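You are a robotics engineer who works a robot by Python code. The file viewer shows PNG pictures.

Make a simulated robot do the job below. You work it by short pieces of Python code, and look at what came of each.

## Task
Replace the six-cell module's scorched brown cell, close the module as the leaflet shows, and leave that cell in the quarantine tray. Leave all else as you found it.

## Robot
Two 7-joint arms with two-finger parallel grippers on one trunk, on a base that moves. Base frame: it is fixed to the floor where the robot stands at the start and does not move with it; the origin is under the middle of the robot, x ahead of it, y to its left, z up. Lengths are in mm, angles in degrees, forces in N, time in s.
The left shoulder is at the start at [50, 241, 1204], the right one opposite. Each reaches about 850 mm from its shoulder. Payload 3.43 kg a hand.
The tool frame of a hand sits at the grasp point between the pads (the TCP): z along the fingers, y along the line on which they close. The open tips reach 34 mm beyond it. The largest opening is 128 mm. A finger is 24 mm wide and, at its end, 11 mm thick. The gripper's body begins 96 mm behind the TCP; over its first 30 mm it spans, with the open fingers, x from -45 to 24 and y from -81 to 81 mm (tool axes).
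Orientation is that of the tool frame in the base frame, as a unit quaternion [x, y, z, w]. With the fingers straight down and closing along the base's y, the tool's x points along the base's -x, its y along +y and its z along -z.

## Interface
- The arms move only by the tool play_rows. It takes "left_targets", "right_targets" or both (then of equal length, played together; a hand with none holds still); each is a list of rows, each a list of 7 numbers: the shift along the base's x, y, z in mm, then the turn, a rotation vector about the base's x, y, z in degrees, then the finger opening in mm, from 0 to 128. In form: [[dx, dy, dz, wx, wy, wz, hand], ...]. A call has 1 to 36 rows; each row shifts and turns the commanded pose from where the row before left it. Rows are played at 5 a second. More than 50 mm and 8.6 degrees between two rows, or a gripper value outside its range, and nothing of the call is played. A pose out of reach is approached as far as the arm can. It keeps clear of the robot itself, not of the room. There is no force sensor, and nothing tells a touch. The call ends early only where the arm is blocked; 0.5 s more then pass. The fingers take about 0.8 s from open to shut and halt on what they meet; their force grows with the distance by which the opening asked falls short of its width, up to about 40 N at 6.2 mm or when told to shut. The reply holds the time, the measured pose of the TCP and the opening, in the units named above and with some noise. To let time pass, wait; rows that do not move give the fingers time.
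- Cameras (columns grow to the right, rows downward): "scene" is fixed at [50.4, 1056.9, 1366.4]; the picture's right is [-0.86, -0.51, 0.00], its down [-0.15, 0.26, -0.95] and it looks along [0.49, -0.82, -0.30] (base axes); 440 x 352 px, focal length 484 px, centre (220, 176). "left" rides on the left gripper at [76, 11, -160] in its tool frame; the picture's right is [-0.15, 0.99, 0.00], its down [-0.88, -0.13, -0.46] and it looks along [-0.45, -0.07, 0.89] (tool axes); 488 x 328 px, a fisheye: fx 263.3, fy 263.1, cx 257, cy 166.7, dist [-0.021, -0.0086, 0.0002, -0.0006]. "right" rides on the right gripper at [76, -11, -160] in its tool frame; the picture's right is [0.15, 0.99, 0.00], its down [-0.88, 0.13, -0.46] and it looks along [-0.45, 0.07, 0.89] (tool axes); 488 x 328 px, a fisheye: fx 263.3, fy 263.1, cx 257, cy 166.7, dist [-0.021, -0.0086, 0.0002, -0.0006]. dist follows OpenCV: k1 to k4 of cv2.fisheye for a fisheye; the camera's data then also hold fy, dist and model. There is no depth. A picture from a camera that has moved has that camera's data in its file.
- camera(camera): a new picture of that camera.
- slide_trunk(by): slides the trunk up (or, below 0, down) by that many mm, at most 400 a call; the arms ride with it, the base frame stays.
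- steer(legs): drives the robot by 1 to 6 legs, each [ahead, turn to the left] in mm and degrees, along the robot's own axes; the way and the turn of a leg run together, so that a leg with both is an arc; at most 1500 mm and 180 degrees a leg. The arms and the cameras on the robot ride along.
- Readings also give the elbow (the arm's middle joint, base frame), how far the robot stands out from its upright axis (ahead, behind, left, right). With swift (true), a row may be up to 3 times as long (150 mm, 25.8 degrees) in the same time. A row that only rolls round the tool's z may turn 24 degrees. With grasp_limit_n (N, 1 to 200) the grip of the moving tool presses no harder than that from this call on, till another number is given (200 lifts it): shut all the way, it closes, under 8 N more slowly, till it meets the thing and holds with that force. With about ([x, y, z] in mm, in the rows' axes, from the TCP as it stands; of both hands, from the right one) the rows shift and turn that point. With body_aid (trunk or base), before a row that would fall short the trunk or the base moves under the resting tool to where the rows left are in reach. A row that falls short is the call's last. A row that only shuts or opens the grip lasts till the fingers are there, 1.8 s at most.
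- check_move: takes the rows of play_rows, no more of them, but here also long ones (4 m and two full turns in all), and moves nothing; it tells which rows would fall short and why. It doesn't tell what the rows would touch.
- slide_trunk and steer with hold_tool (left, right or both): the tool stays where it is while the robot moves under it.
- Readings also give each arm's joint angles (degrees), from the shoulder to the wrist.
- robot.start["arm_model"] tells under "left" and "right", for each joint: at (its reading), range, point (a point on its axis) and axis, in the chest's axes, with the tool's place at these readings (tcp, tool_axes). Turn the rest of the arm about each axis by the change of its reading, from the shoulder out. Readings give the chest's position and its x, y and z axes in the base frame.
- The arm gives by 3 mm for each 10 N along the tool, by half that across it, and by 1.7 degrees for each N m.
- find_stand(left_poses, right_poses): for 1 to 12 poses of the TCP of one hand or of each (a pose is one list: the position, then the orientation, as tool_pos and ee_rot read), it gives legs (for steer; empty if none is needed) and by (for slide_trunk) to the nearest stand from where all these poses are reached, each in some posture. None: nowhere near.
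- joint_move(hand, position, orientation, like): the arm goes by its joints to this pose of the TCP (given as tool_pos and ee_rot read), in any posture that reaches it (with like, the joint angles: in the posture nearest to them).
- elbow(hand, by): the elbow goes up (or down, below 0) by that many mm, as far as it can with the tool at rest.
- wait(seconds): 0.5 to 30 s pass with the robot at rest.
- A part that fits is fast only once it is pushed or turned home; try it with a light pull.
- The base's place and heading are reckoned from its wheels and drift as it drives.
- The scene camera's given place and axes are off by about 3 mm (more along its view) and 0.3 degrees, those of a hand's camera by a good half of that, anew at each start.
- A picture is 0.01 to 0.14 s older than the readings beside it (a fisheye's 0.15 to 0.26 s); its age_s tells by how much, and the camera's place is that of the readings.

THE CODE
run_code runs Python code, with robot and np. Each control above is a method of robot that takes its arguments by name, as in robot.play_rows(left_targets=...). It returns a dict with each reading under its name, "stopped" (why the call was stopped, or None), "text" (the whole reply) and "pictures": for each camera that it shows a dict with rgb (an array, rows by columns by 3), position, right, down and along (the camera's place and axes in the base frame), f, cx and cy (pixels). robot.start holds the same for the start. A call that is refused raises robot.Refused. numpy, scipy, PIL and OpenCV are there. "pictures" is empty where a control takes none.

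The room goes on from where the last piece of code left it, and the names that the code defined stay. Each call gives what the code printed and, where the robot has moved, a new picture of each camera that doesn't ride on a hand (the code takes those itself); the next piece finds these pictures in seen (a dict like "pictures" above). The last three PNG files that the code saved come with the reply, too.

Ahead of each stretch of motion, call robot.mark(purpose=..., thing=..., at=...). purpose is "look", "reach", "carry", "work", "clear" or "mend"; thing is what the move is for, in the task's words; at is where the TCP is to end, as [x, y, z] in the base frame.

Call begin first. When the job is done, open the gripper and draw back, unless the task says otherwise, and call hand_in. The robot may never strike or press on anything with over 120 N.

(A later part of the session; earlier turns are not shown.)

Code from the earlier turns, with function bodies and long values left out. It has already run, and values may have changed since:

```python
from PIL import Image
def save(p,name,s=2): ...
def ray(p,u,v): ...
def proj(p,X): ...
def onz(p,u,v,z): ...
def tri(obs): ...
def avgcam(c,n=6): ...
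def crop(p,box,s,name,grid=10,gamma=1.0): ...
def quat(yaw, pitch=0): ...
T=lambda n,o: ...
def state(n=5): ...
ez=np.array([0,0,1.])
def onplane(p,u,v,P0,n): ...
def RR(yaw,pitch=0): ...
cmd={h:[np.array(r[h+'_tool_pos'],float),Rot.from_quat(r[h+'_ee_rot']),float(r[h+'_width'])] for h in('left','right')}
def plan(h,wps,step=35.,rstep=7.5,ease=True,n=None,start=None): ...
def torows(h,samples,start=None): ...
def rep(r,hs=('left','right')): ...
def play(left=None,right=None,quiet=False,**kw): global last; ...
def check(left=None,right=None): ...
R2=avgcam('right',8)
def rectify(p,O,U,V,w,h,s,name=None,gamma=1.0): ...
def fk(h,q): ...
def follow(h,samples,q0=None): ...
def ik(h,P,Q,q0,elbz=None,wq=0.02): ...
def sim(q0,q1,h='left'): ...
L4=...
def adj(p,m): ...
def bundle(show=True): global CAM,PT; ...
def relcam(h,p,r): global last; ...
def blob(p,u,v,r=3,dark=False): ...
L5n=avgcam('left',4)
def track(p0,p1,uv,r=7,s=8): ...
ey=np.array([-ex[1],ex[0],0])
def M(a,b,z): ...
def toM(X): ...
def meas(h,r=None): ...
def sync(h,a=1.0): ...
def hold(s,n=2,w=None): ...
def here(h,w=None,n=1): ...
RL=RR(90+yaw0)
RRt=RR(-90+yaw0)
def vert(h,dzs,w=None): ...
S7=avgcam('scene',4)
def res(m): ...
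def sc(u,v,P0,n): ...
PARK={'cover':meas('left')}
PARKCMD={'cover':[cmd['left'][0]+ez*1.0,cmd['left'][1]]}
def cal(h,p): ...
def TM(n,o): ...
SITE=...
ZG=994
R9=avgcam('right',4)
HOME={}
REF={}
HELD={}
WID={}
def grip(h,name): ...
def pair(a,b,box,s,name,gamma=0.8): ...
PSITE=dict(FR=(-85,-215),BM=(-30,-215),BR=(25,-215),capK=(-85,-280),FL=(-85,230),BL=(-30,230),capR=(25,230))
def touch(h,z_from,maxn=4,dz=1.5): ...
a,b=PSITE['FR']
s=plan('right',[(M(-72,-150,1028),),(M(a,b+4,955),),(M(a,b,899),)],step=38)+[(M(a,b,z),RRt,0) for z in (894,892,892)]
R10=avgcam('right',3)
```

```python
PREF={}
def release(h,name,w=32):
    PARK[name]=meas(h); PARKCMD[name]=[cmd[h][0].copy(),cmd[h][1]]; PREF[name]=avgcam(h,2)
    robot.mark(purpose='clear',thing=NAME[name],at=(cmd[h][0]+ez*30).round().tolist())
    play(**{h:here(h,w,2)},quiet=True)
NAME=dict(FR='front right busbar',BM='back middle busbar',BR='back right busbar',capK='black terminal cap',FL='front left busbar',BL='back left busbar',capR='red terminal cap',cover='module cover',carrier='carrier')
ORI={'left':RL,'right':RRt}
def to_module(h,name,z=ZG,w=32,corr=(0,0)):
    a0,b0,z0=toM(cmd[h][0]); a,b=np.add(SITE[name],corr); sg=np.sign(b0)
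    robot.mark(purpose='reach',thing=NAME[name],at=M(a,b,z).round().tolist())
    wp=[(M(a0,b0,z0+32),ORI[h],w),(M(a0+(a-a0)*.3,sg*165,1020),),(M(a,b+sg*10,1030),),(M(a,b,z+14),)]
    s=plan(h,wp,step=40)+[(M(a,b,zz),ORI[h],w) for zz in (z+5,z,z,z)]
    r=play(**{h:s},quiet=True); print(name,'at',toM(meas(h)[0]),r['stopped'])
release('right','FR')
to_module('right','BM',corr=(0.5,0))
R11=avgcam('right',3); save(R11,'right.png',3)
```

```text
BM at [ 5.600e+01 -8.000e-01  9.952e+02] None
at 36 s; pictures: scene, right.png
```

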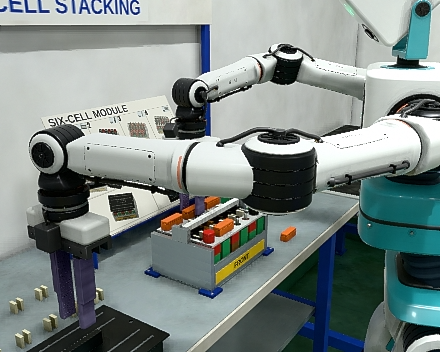

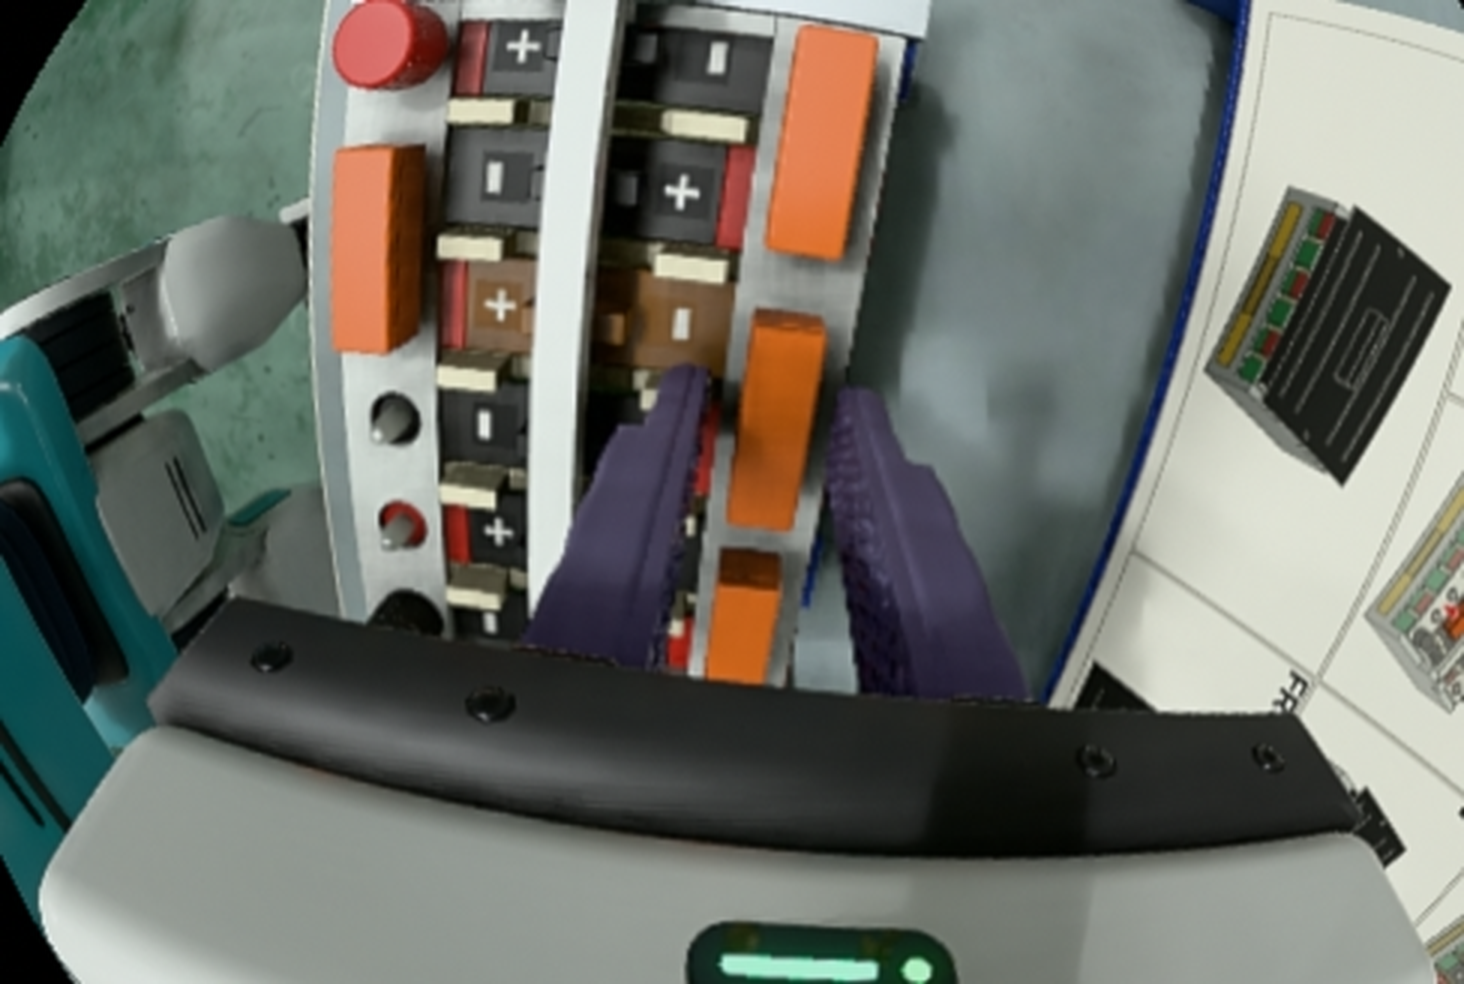

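```python
np.set_printoptions(suppress=True)
DZ=100.9
def pull(h,name,dzs=(2,3,4,6,10,10,5)):
    robot.mark(purpose='work',thing=NAME[name],at=(cmd[h][0]+ez*sum(dzs)).round().tolist())
    r=play(**{h:vert(h,list(dzs))},quiet=True); print('lifted w',r[h+'_width'],toM(meas(h)[0]),r['stopped'])
    assert abs(r[h+'_width']-WID[name])<1.5 and not r['stopped']
def to_park(h,name,dz=DZ):
    a,b=PSITE[name]; sg=np.sign(b); a0,b0,z0=toM(cmd[h][0]); zc=HOME[name][0][2]-dz
    robot.mark(purpose='carry',thing=NAME[name],at=M(a,b,zc).round().tolist())
    s=plan(h,[(M(a0+(a-a0)*.6,sg*152,z0-3),),(M(a,b-sg*4,955),),(M(a,b,zc+8),)],step=38)+[(M(a,b,z),ORI[h],0) for z in (zc+3,zc+0.5,zc-0.7,zc-0.7)]
    r=play(**{h:s},quiet=True); print(name,'parked at',toM(meas(h)[0]),'expected z',zc.round(1),'cmd',cmd[h][0][2].round(1),r[h+'_width'],r['stopped'])
grip('right','BM'); pull('right','BM'); to_park('right','BM')
p=avgcam('right',3); pair(REF['BM'],p,(200,60,320,220),6,'a.png')
```

```text
BM gripped 17.0 at [ 56.3  -0.8 995.3] cmd [ 55.8   0.5 994. ] rot [ 0.17 -0.21 -0.04]
lifted w 17.0 [  55.6    0.5 1034. ] None
BM parked at [ -29.8 -215.6  893.3] expected z 894.4 cmd 893.7 17.0 None
at 41 s; pictures: scene, a.png
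```

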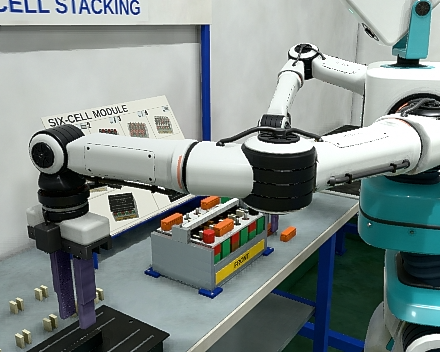

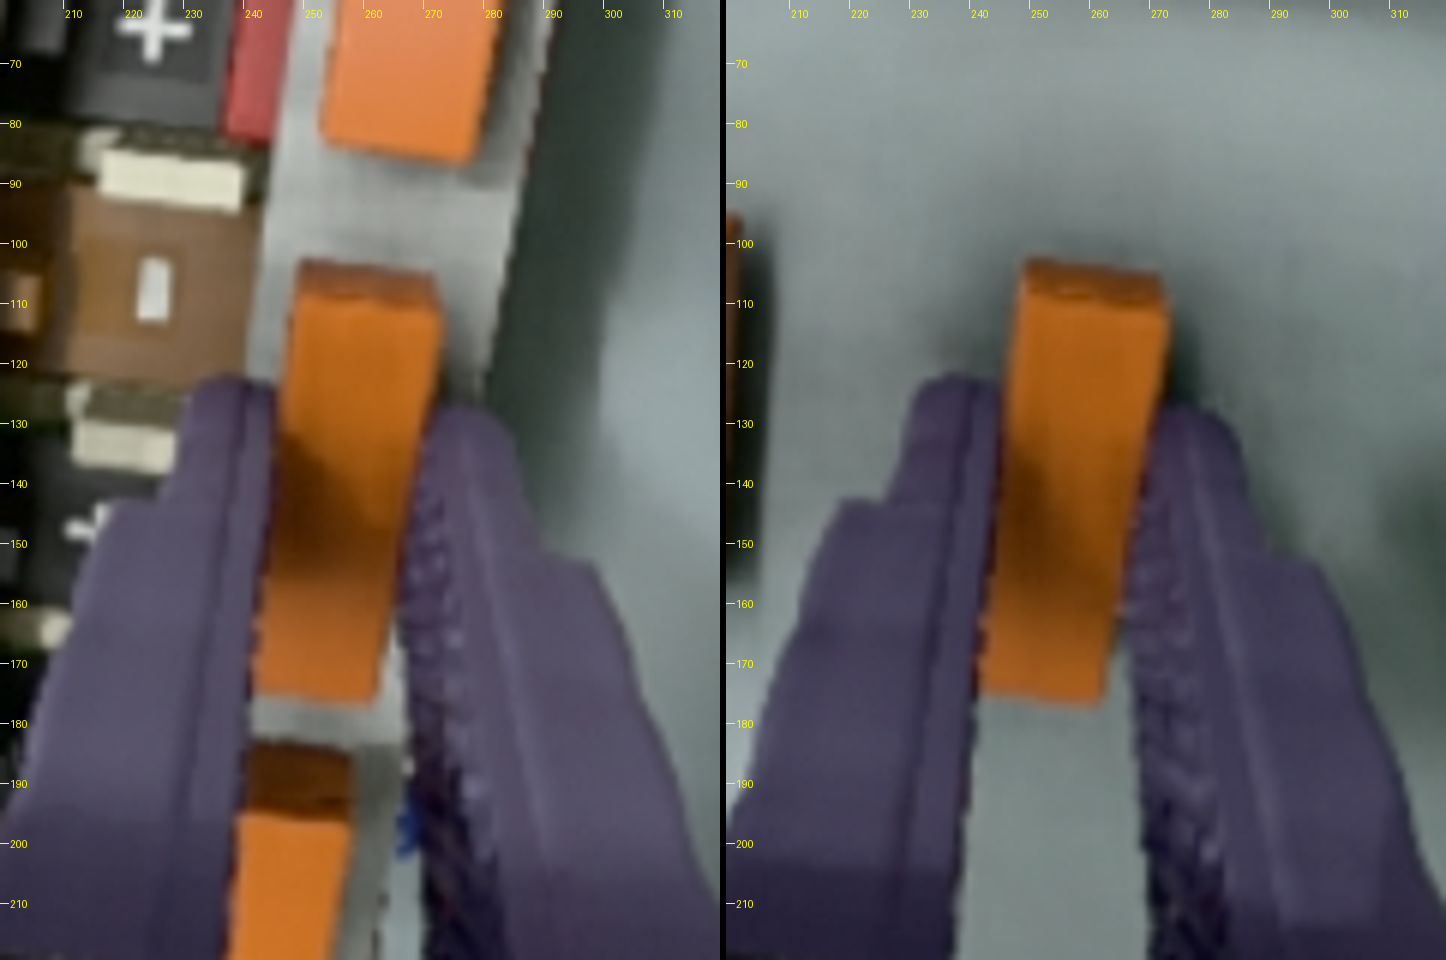

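```python
play(right=vert('right',[-1.2,0]),quiet=True); print(toM(meas('right')[0]))
release('right','BM')
to_module('right','BR',corr=(0.6,0))
R12=avgcam('right',3); crop(R12,(180,50,340,225),5,'b.png')
grip('right','BR'); pull('right','BR'); to_park('right','BR',dz=DZ+1.6)
p=avgcam('right',3); pair(REF['BR'],p,(200,60,320,220),6,'a.png')
```

```text
[ -29.6 -215.   893.3]
BR at [ 55.7 -72.8 993.6] None
BR gripped 16.9 at [ 55.9 -72.9 993.7] cmd [ 55.9 -72.5 994. ] rot [ 0.18 -0.2  -0.02]
lifted w 16.9 [  56.7  -72.4 1034.3] None
BR parked at [  25.3 -214.8  892.8] expected z 891.2 cmd 890.5 16.9 None
at 51 s; pictures: scene, b.png, a.png
```

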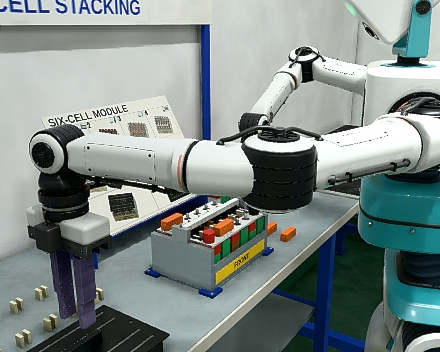

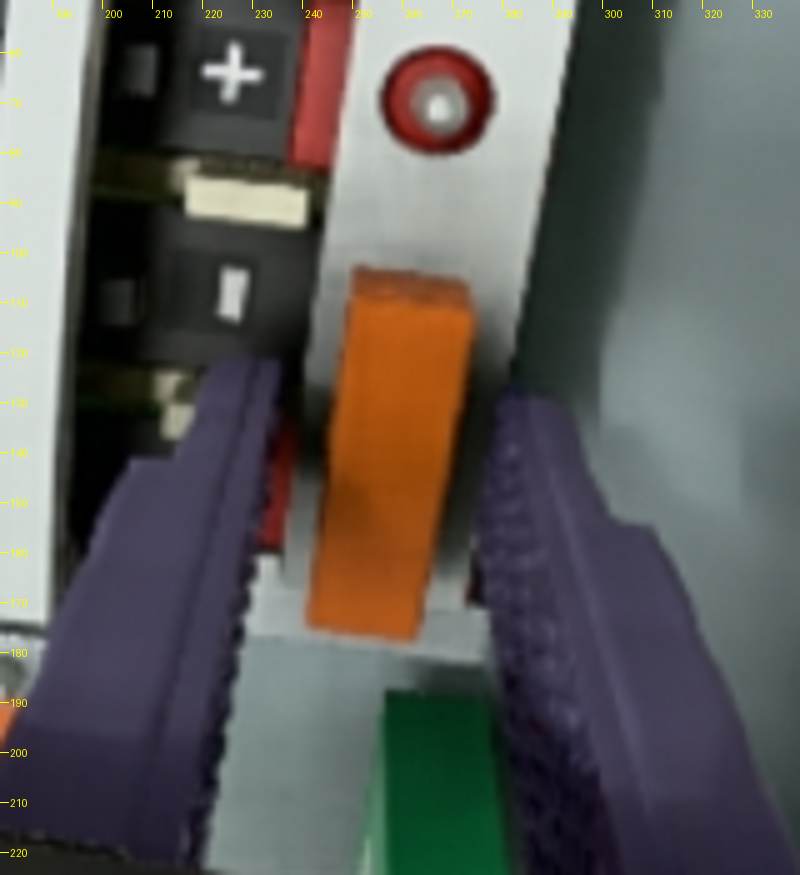

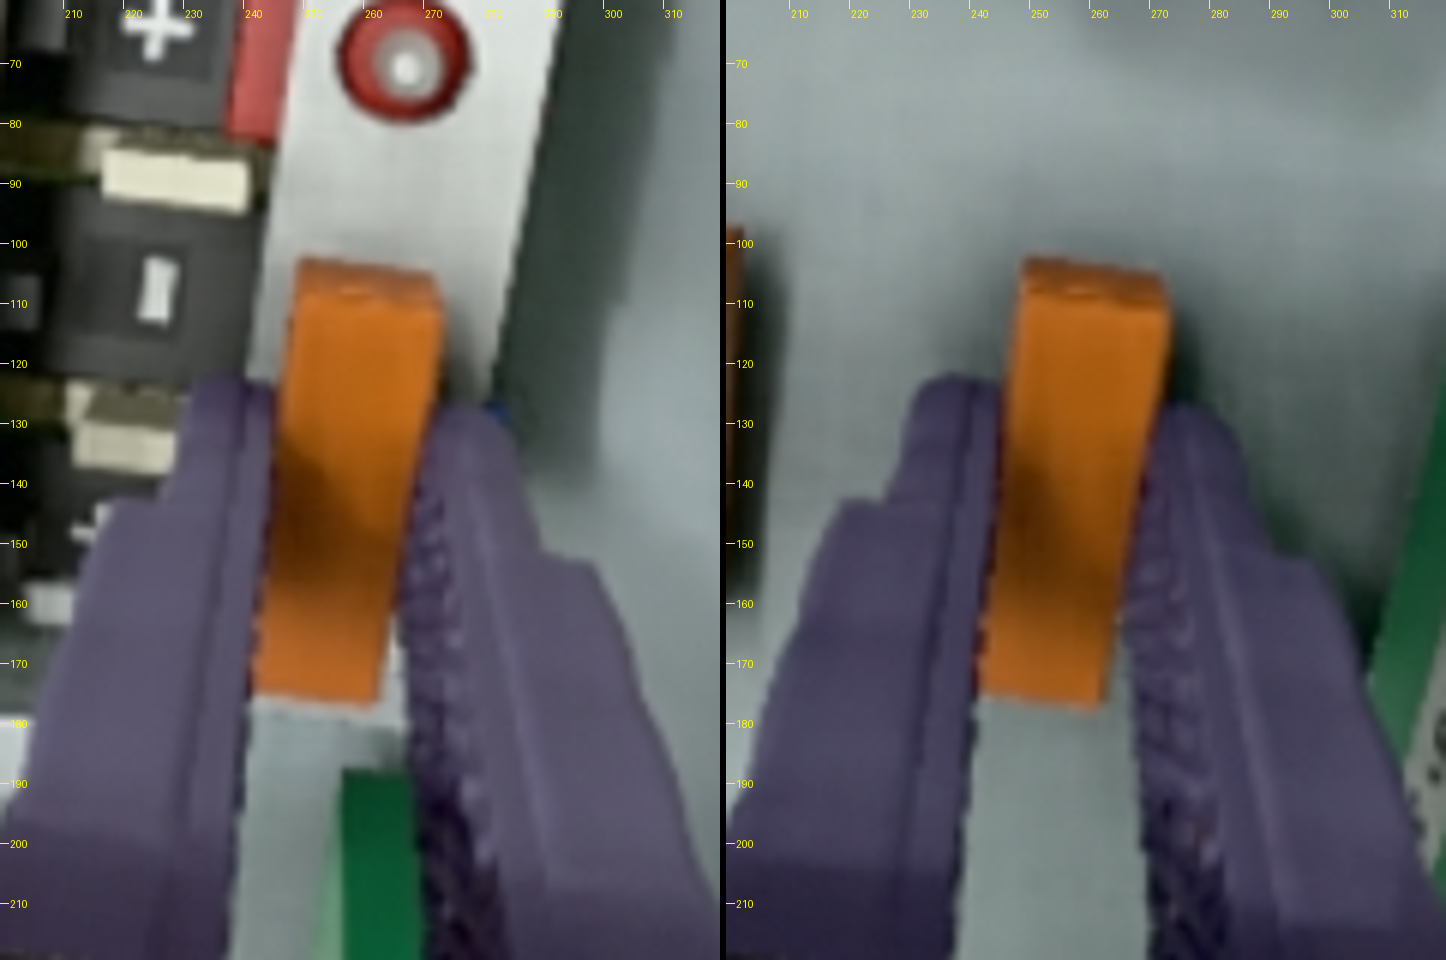

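```python
release('right','BR')
to_module('right','capK',w=35,corr=(0.8,0.3))
R13=avgcam('right',3); crop(R13,(180,50,340,225),6,'b.png',gamma=0.6)
```

```text
capK at [-55.4 -91.7 994.1] None
at 54 s; pictures: scene, b.png
```

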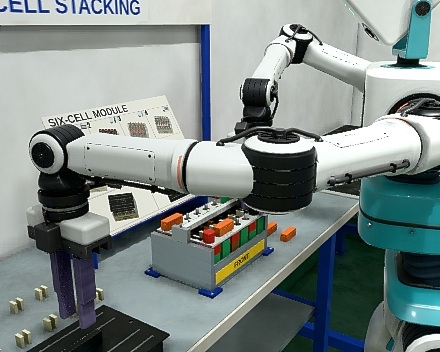

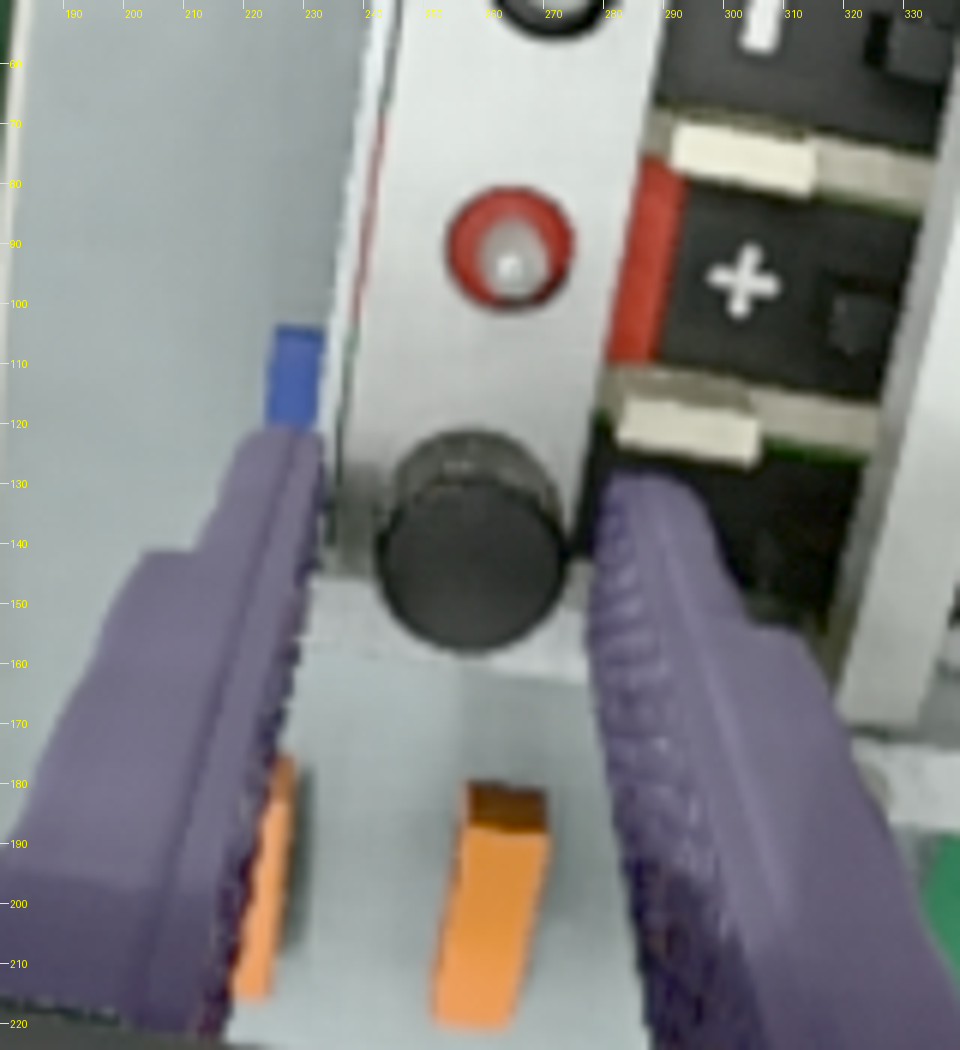

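```python
grip('right','capK'); pull('right','capK'); to_park('right','capK',dz=DZ+1.2)
p=avgcam('right',3); pair(REF['capK'],p,(200,60,320,220),6,'a.png',gamma=0.6)
```

```text
capK gripped 22.7 at [-54.2 -91.1 993.9] cmd [-55.  -90.5 994. ] rot [ 0.18 -0.2  -0.08]
lifted w 0.1 [ -54.8  -90.9 1033.7] None
Traceback (most recent call last):
  File "code44", line 2, in <module>
    grip('right','capK'); pull('right','capK'); to_park('right','capK',dz=DZ+1.2)
                          ~~~~^^^^^^^^^^^^^^^^
  File "code41", line 7, in pull
    assert abs(r[h+'_width']-WID[name])<1.5 and not r['stopped']
           ^^^^^^^^^^^^^^^^^^^^^^^^^^^^^^^^^^^^^^^^^^^^^^^^^^^^^
AssertionError
at 57 s; pictures: scene
```

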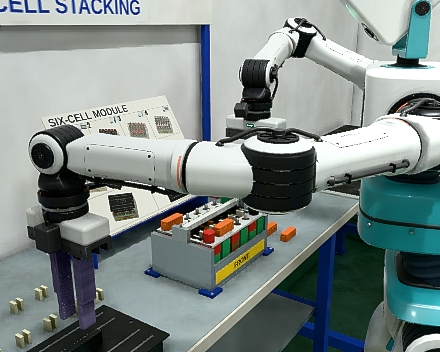

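```python
last=robot.wait(seconds=0.5)
R14=avgcam('right',3); save(R14,'right.png',3)
pair(REF['capK'],R14,(200,60,320,220),6,'a.png',gamma=0.6)
S14=avgcam('scene',4); crop(S14,(135,175,305,305),8,'b.png',gamma=0.8)
```

```text
at 58 s; pictures: scene, right.png, a.png, b.png
```

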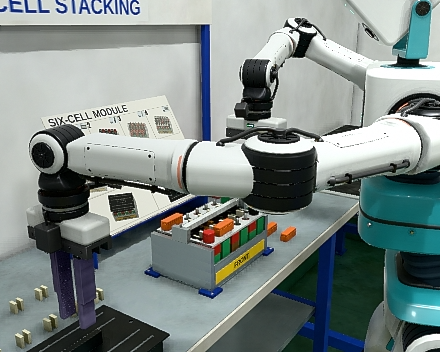

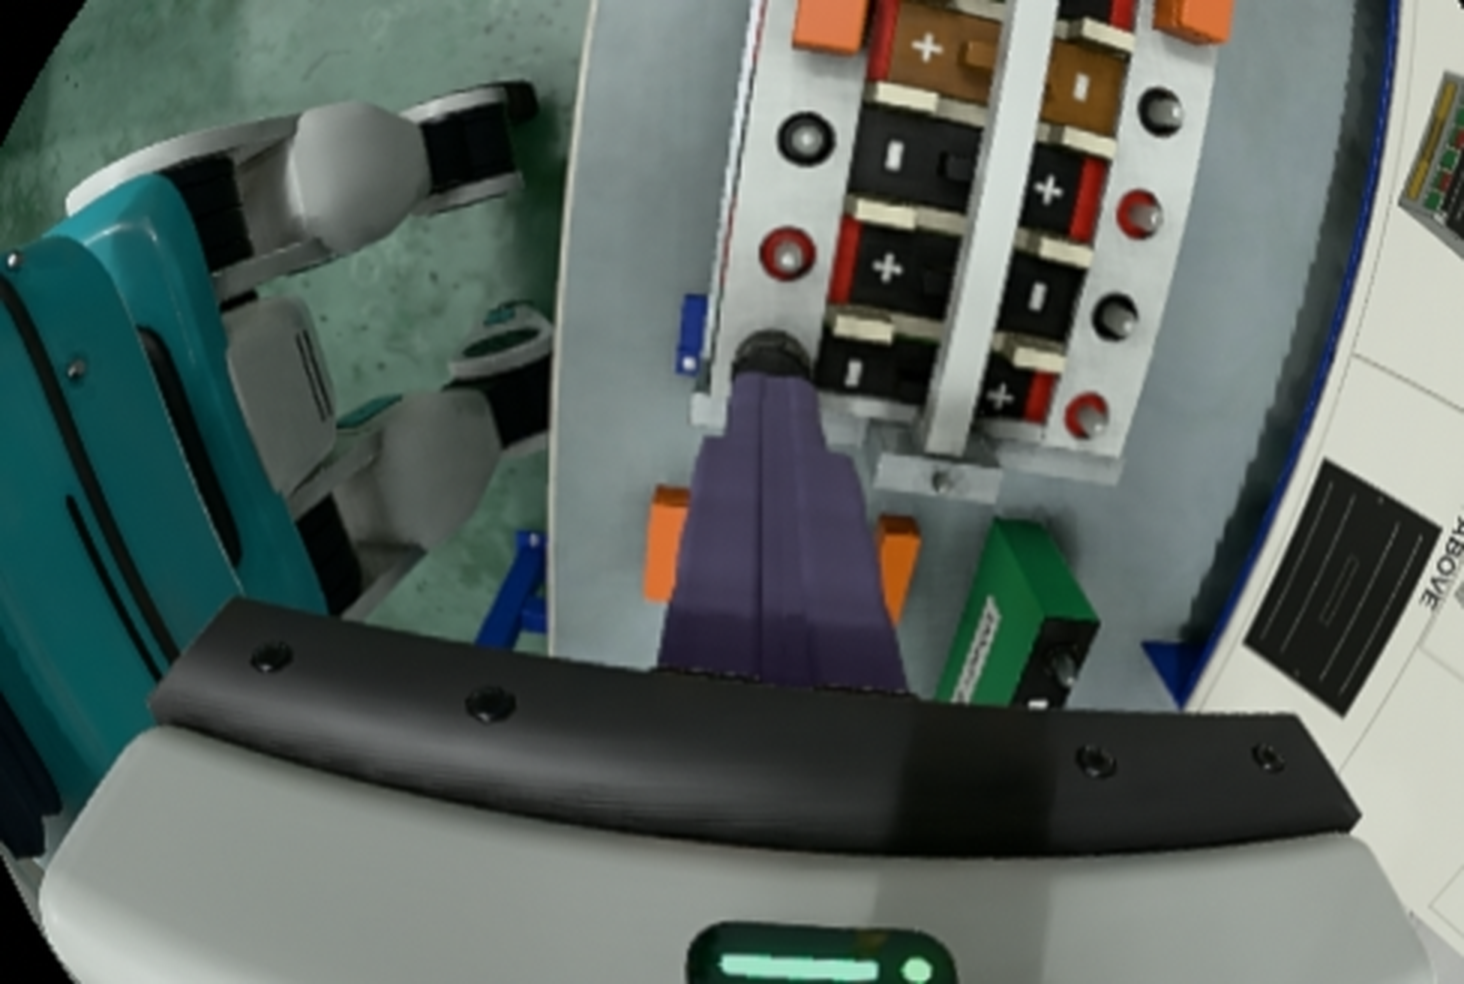

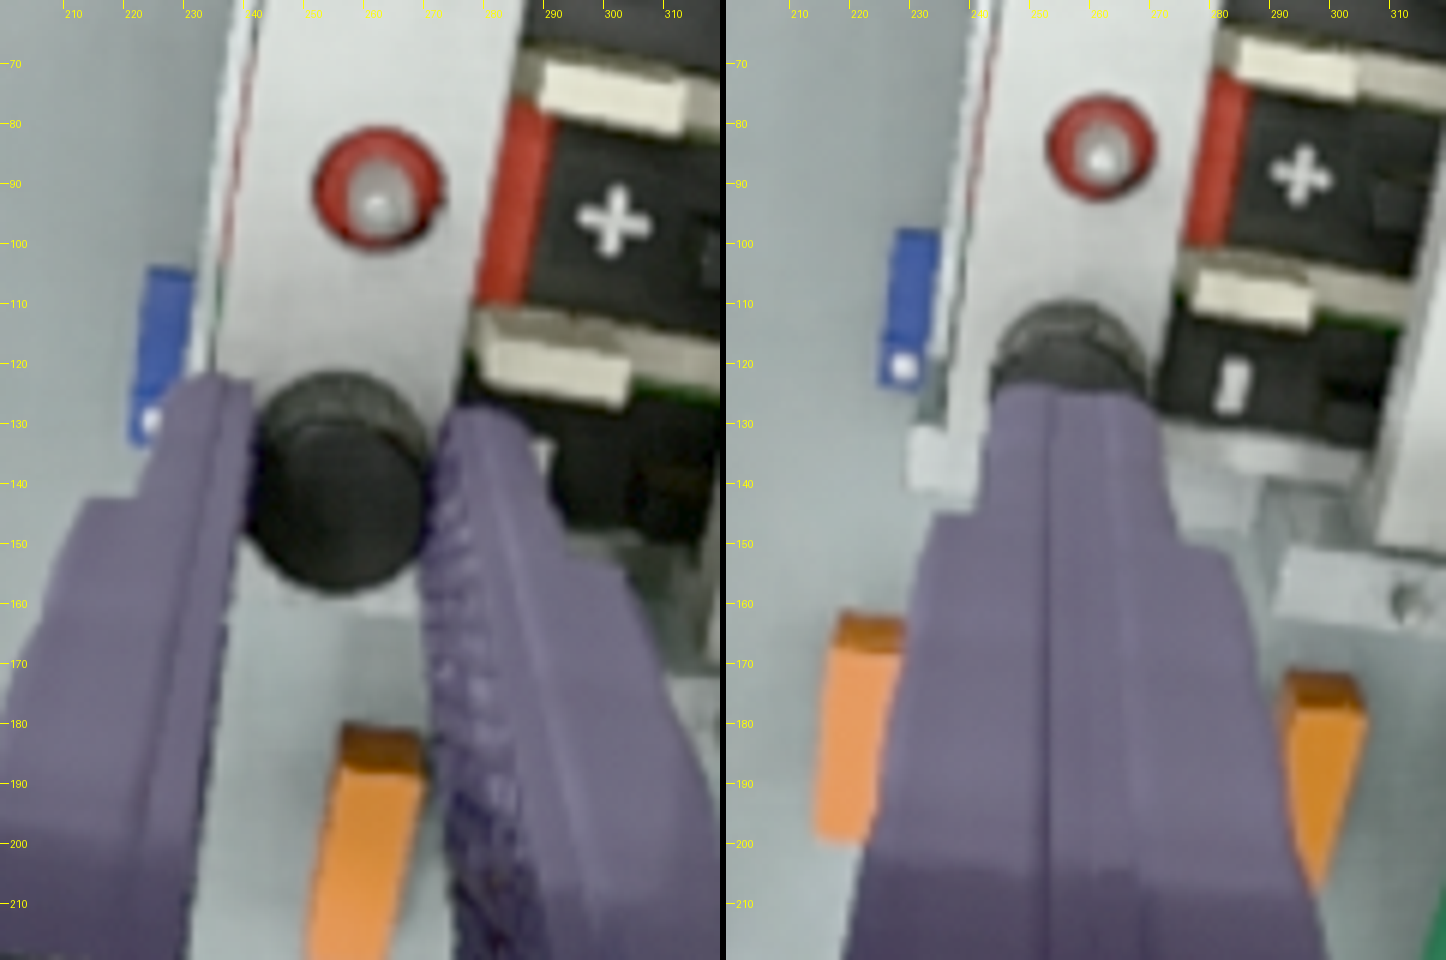

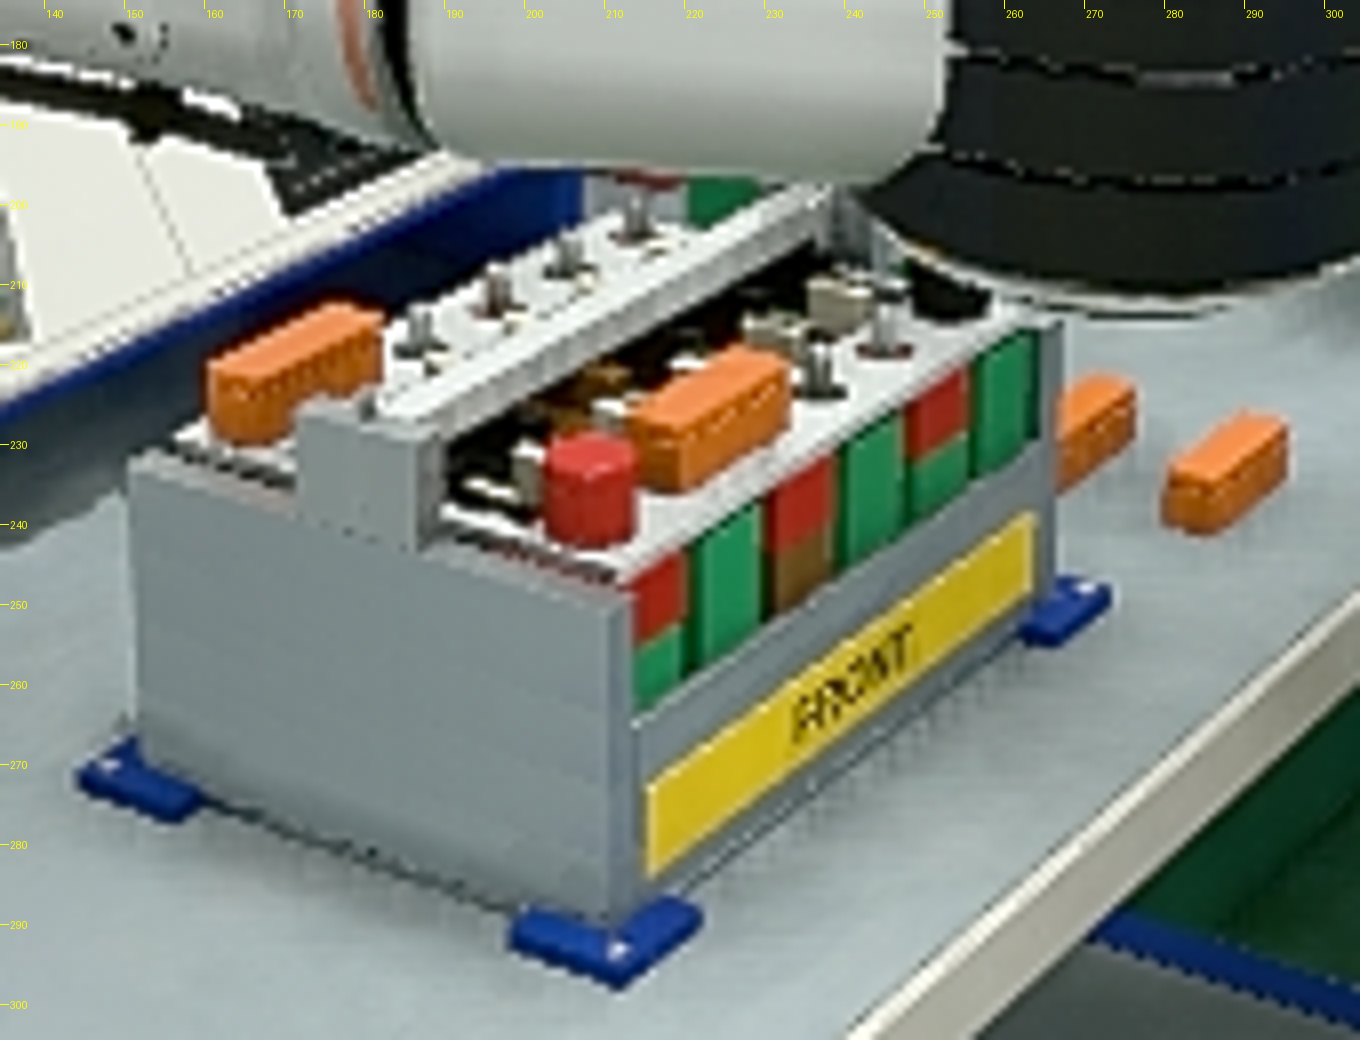

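```python
O=np.array([915,380,1180.]); V=np.array([765,385,915.])-O; V/=np.linalg.norm(V)
im=rectify(cal('right',R2),O+115*V-40*ey,-ey,V,195,90,8,'a.png')
def rotcrop(p,box,s,ang):
    return Image.fromarray(p['rgb']).crop(box).resize(((box[2]-box[0])*s,(box[3]-box[1])*s),Image.LANCZOS).rotate(ang,expand=True)
rotcrop(R2,(375,20,470,115),13,180).save('b.png')
ims=[rotcrop(L4,(0,135,60,205),10,-90),rotcrop(L5n,(25,210,95,280),10,-90)]
im=Image.new('RGB',(1420,700)); im.paste(ims[0],(0,0)); im.paste(ims[1],(710,0)); im.save('c.png')
```

```text
at 58 s; pictures: a.png, b.png, c.png
```

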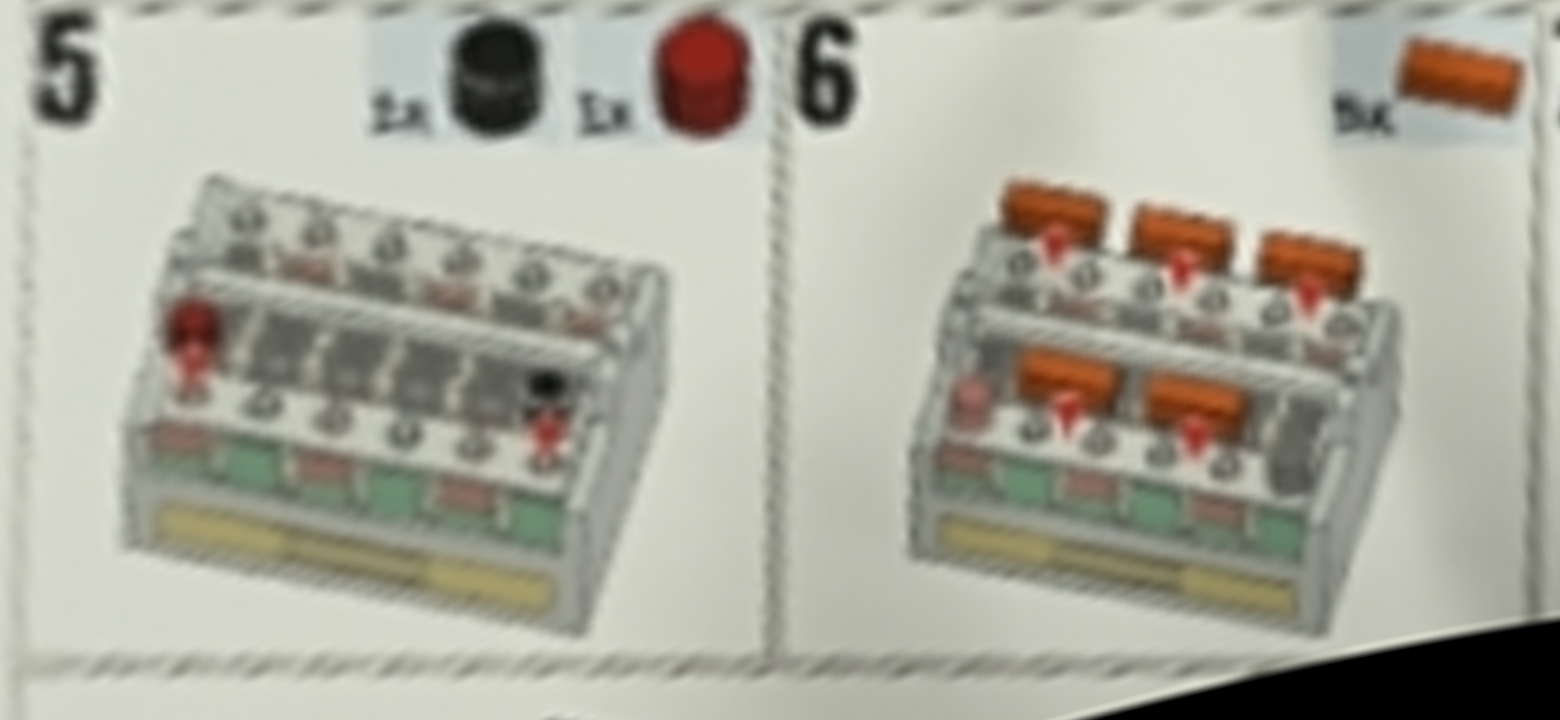

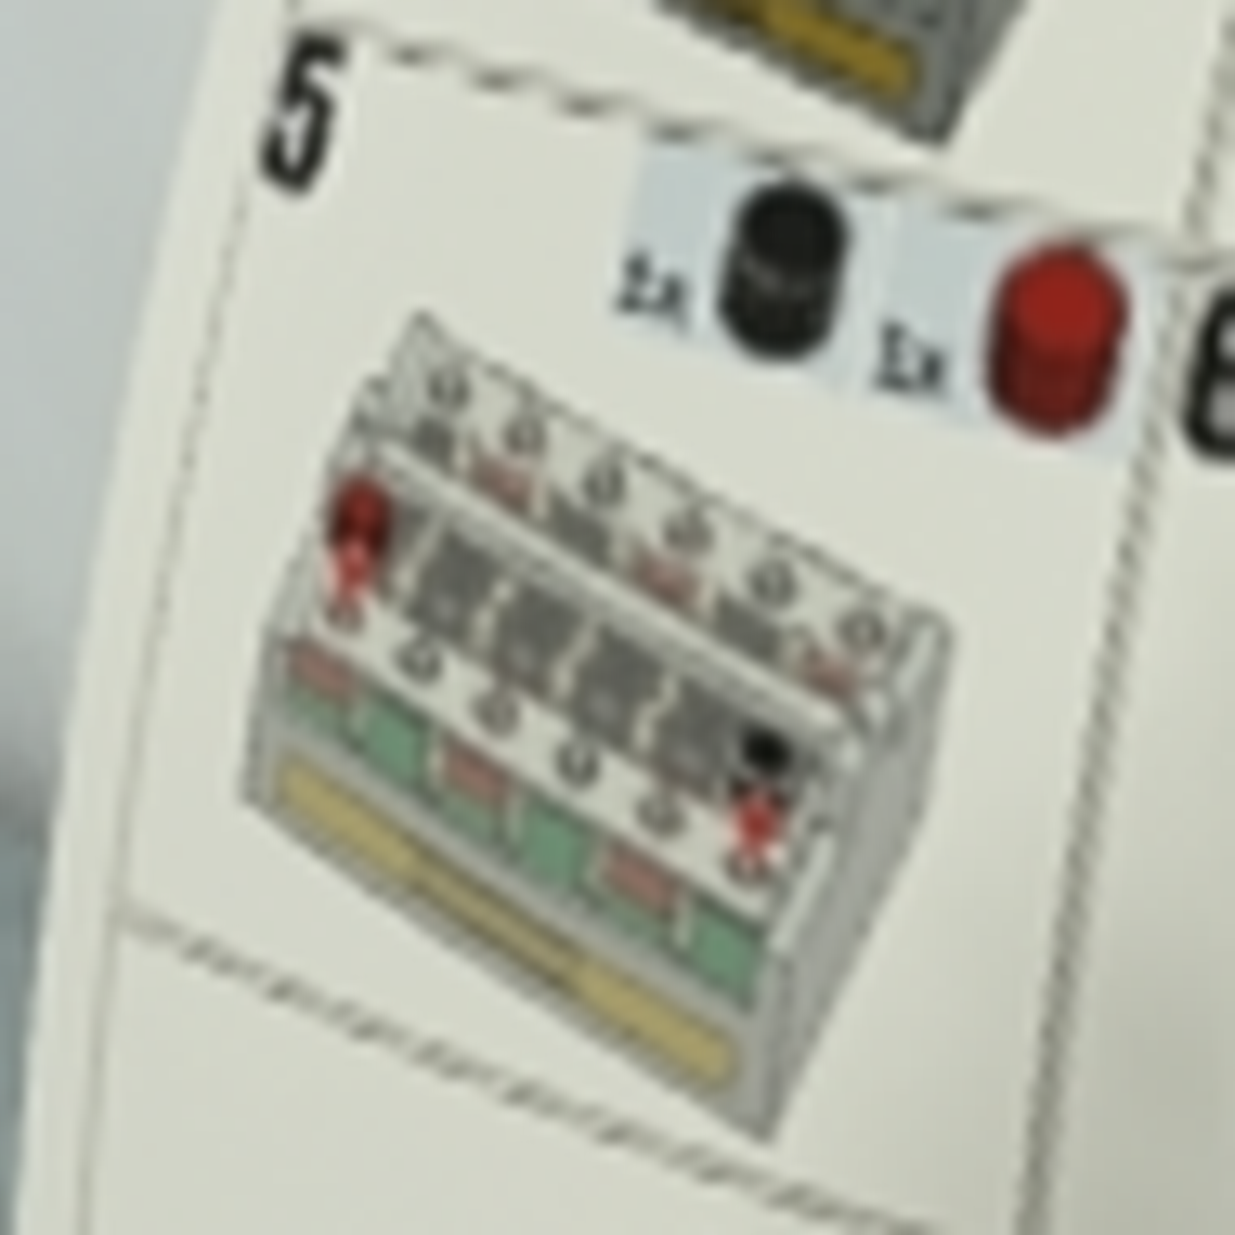

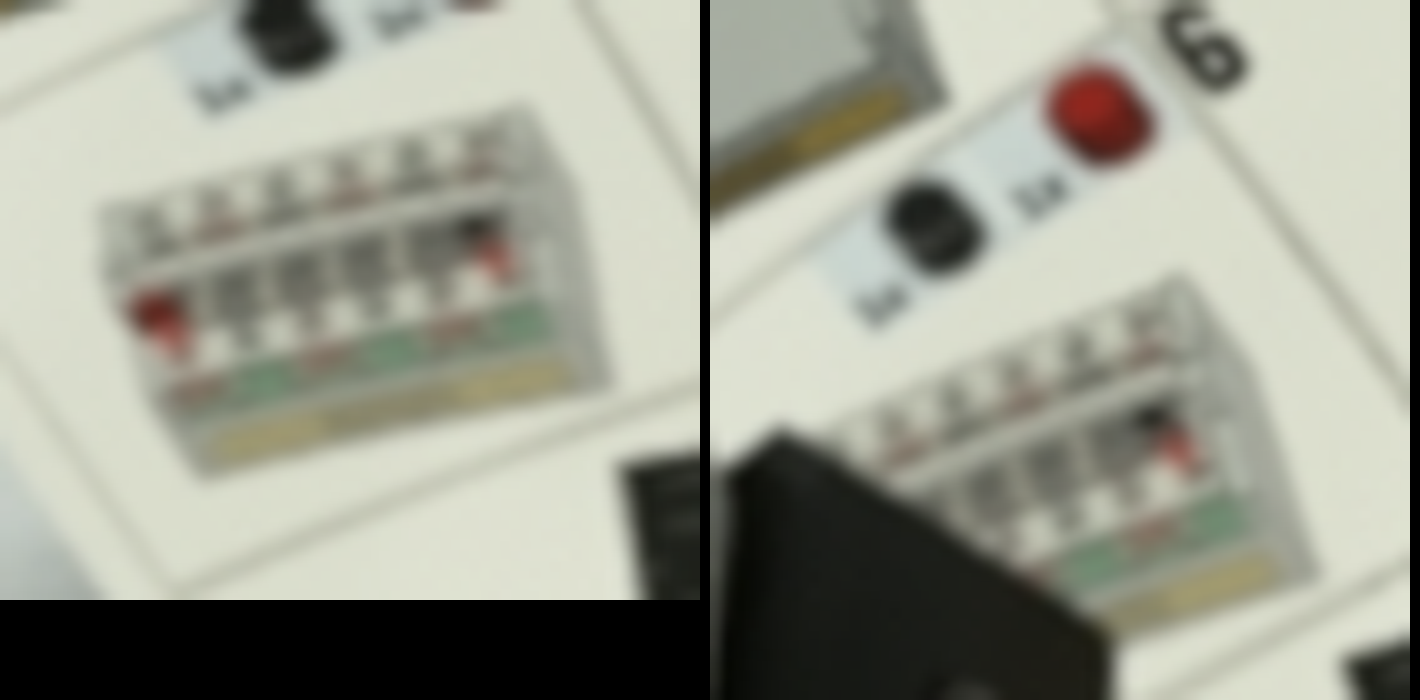

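```python
d=np.abs(S14['rgb'].astype(int)-S7['rgb'].astype(int)).mean(2); print('housing diff',d[250:295,150:265].mean(),d[250:295,150:265].max())
print('cap now',toM(onz(cal('right',R14),256.7,109.5,952.3)),'before',toM(onz(cal('right',REF['capK']),256,121.3,952.3)))
SITE.update(FL=(-54.9,36.5),BL=(56.1,73),capR=(-54.9,91.3),capK=(-54.4,-90.8))
robot.mark(purpose='reach',thing=NAME['FL'],at=M(*SITE['FL'],ZG).round().tolist())
sr=plan('right',[(M(-55,-235,1040),RRt,35)],step=35)
a,b=SITE['FL']
sl=plan('left',[(M(-42,300,1025),RL,32),(M(a,b+12,1035),),(M(a,b,ZG+14),)],step=40)+[(M(a,b,zz),RL,32) for zz in (ZG+5,ZG,ZG,ZG)]
N=len(sl); check(left=sl,right=sr+[sr[-1]]*(N-len(sr)))
```

```text
housing diff 9.311433172302737 63.0
cap now [-56.2 -75.7 952.3] before [-55.1 -76.  952.3]
every row is in reach
at 58 s; pictures: scene
```

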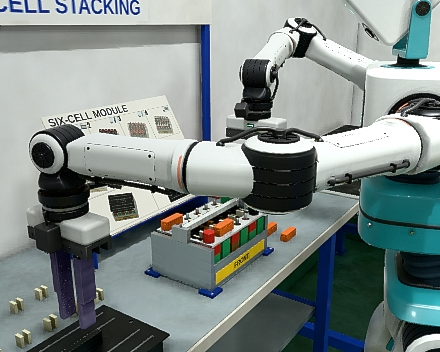

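```python
print([np.round(np.subtract(track(S7,S14,uv),uv),2).tolist() for uv in [(216,283),(263,240),(151,232),(212,293)]])
r=play(left=sl,right=sr); print(toM(meas('left')[0]))
L15=avgcam('left',3); save(L15,'left.png',3)
```

```text
[[-0.32, 0.48], [50.74, -28.91], [-0.05, -0.18], [-0.06, -0.29]]
left pos [526.7, 248.1, 993.7] err [-0.6 -0.9 -0.3] rot err [-0.2 -0.2 -0.2] w 32.5 j [92, 38, -87, 112, -87, 93, -33]
right pos [511.5, -23.4, 1039.2] err [-0.7 -1.3 -0.8] rot err [0.  0.  0.1] w 35.1 j [122, 38, -108, 128, -68, 78, 10]
t 61.0 stopped None chest z 1202.0
[-55.2  36.8 993.5]
at 61 s; pictures: scene, left.png
```

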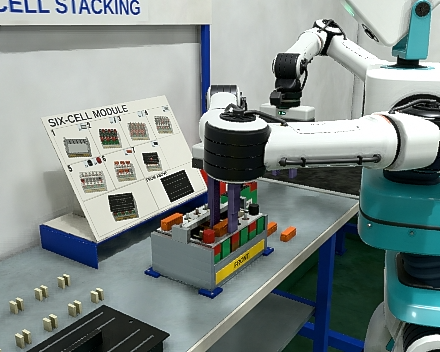

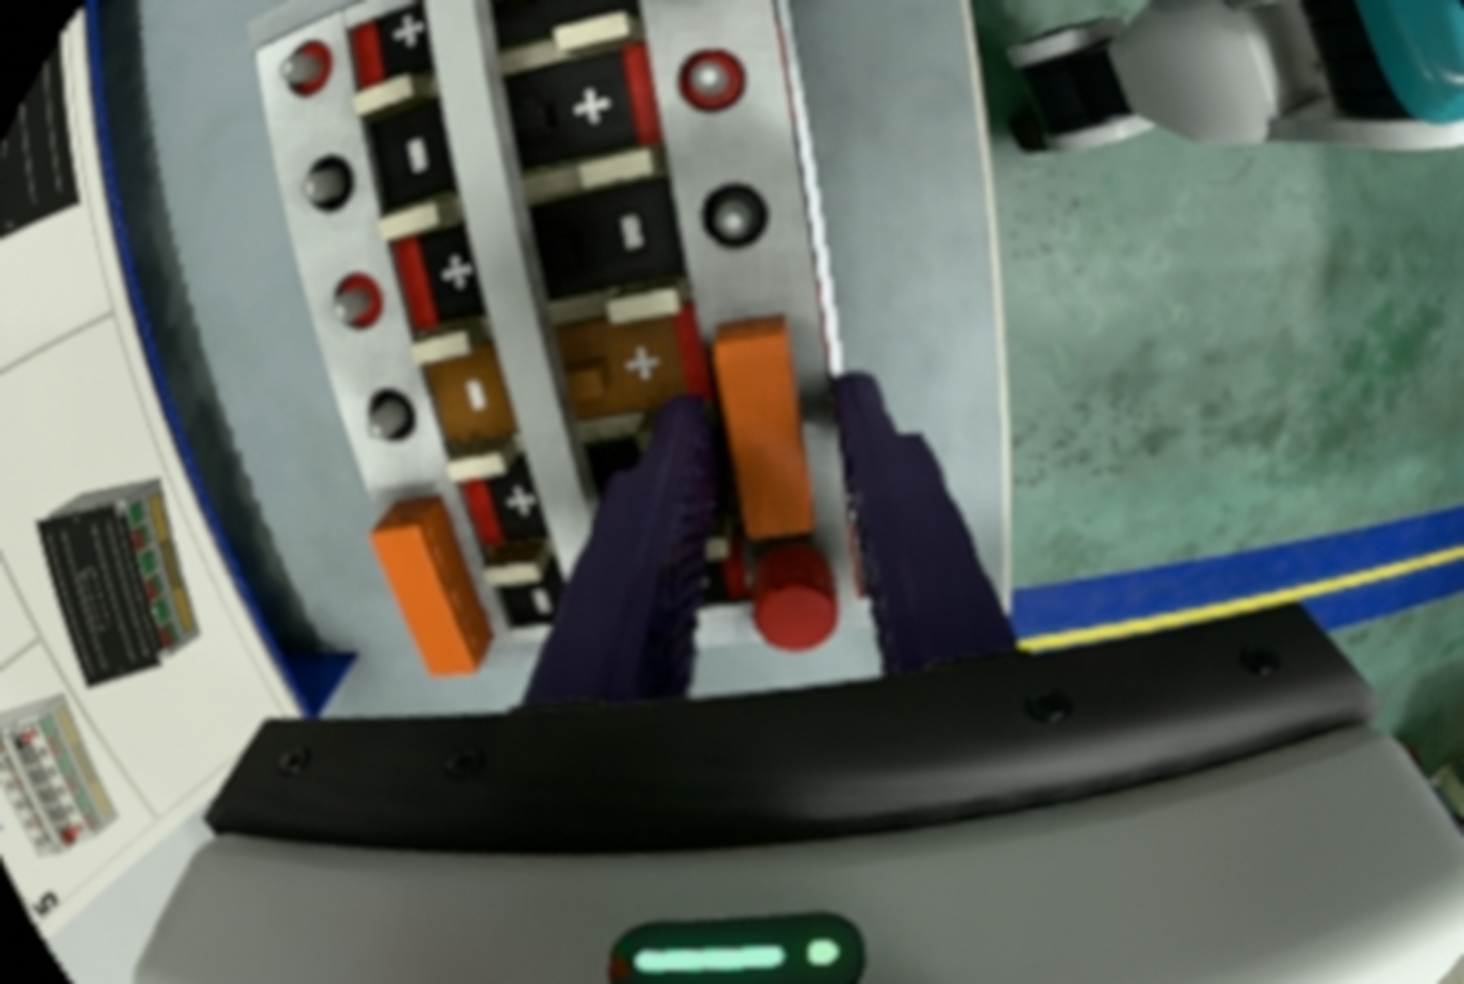

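```python
grip('left','FL'); pull('left','FL'); to_park('left','FL',dz=DZ+1.2)
p=avgcam('left',3); pair(REF['FL'],p,(200,60,320,220),6,'a.png')
```

```text
FL gripped 16.8 at [-53.6  36.5 992.8] cmd [-54.9  36.5 994. ] rot [-0.38 -0.35 -0.15]
lifted w 16.8 [ -56.3   37.6 1031.2] None
FL parked at [-85.2 230.4 890.8] expected z 890.7 cmd 890.0 16.8 None
at 67 s; pictures: scene, a.png
```

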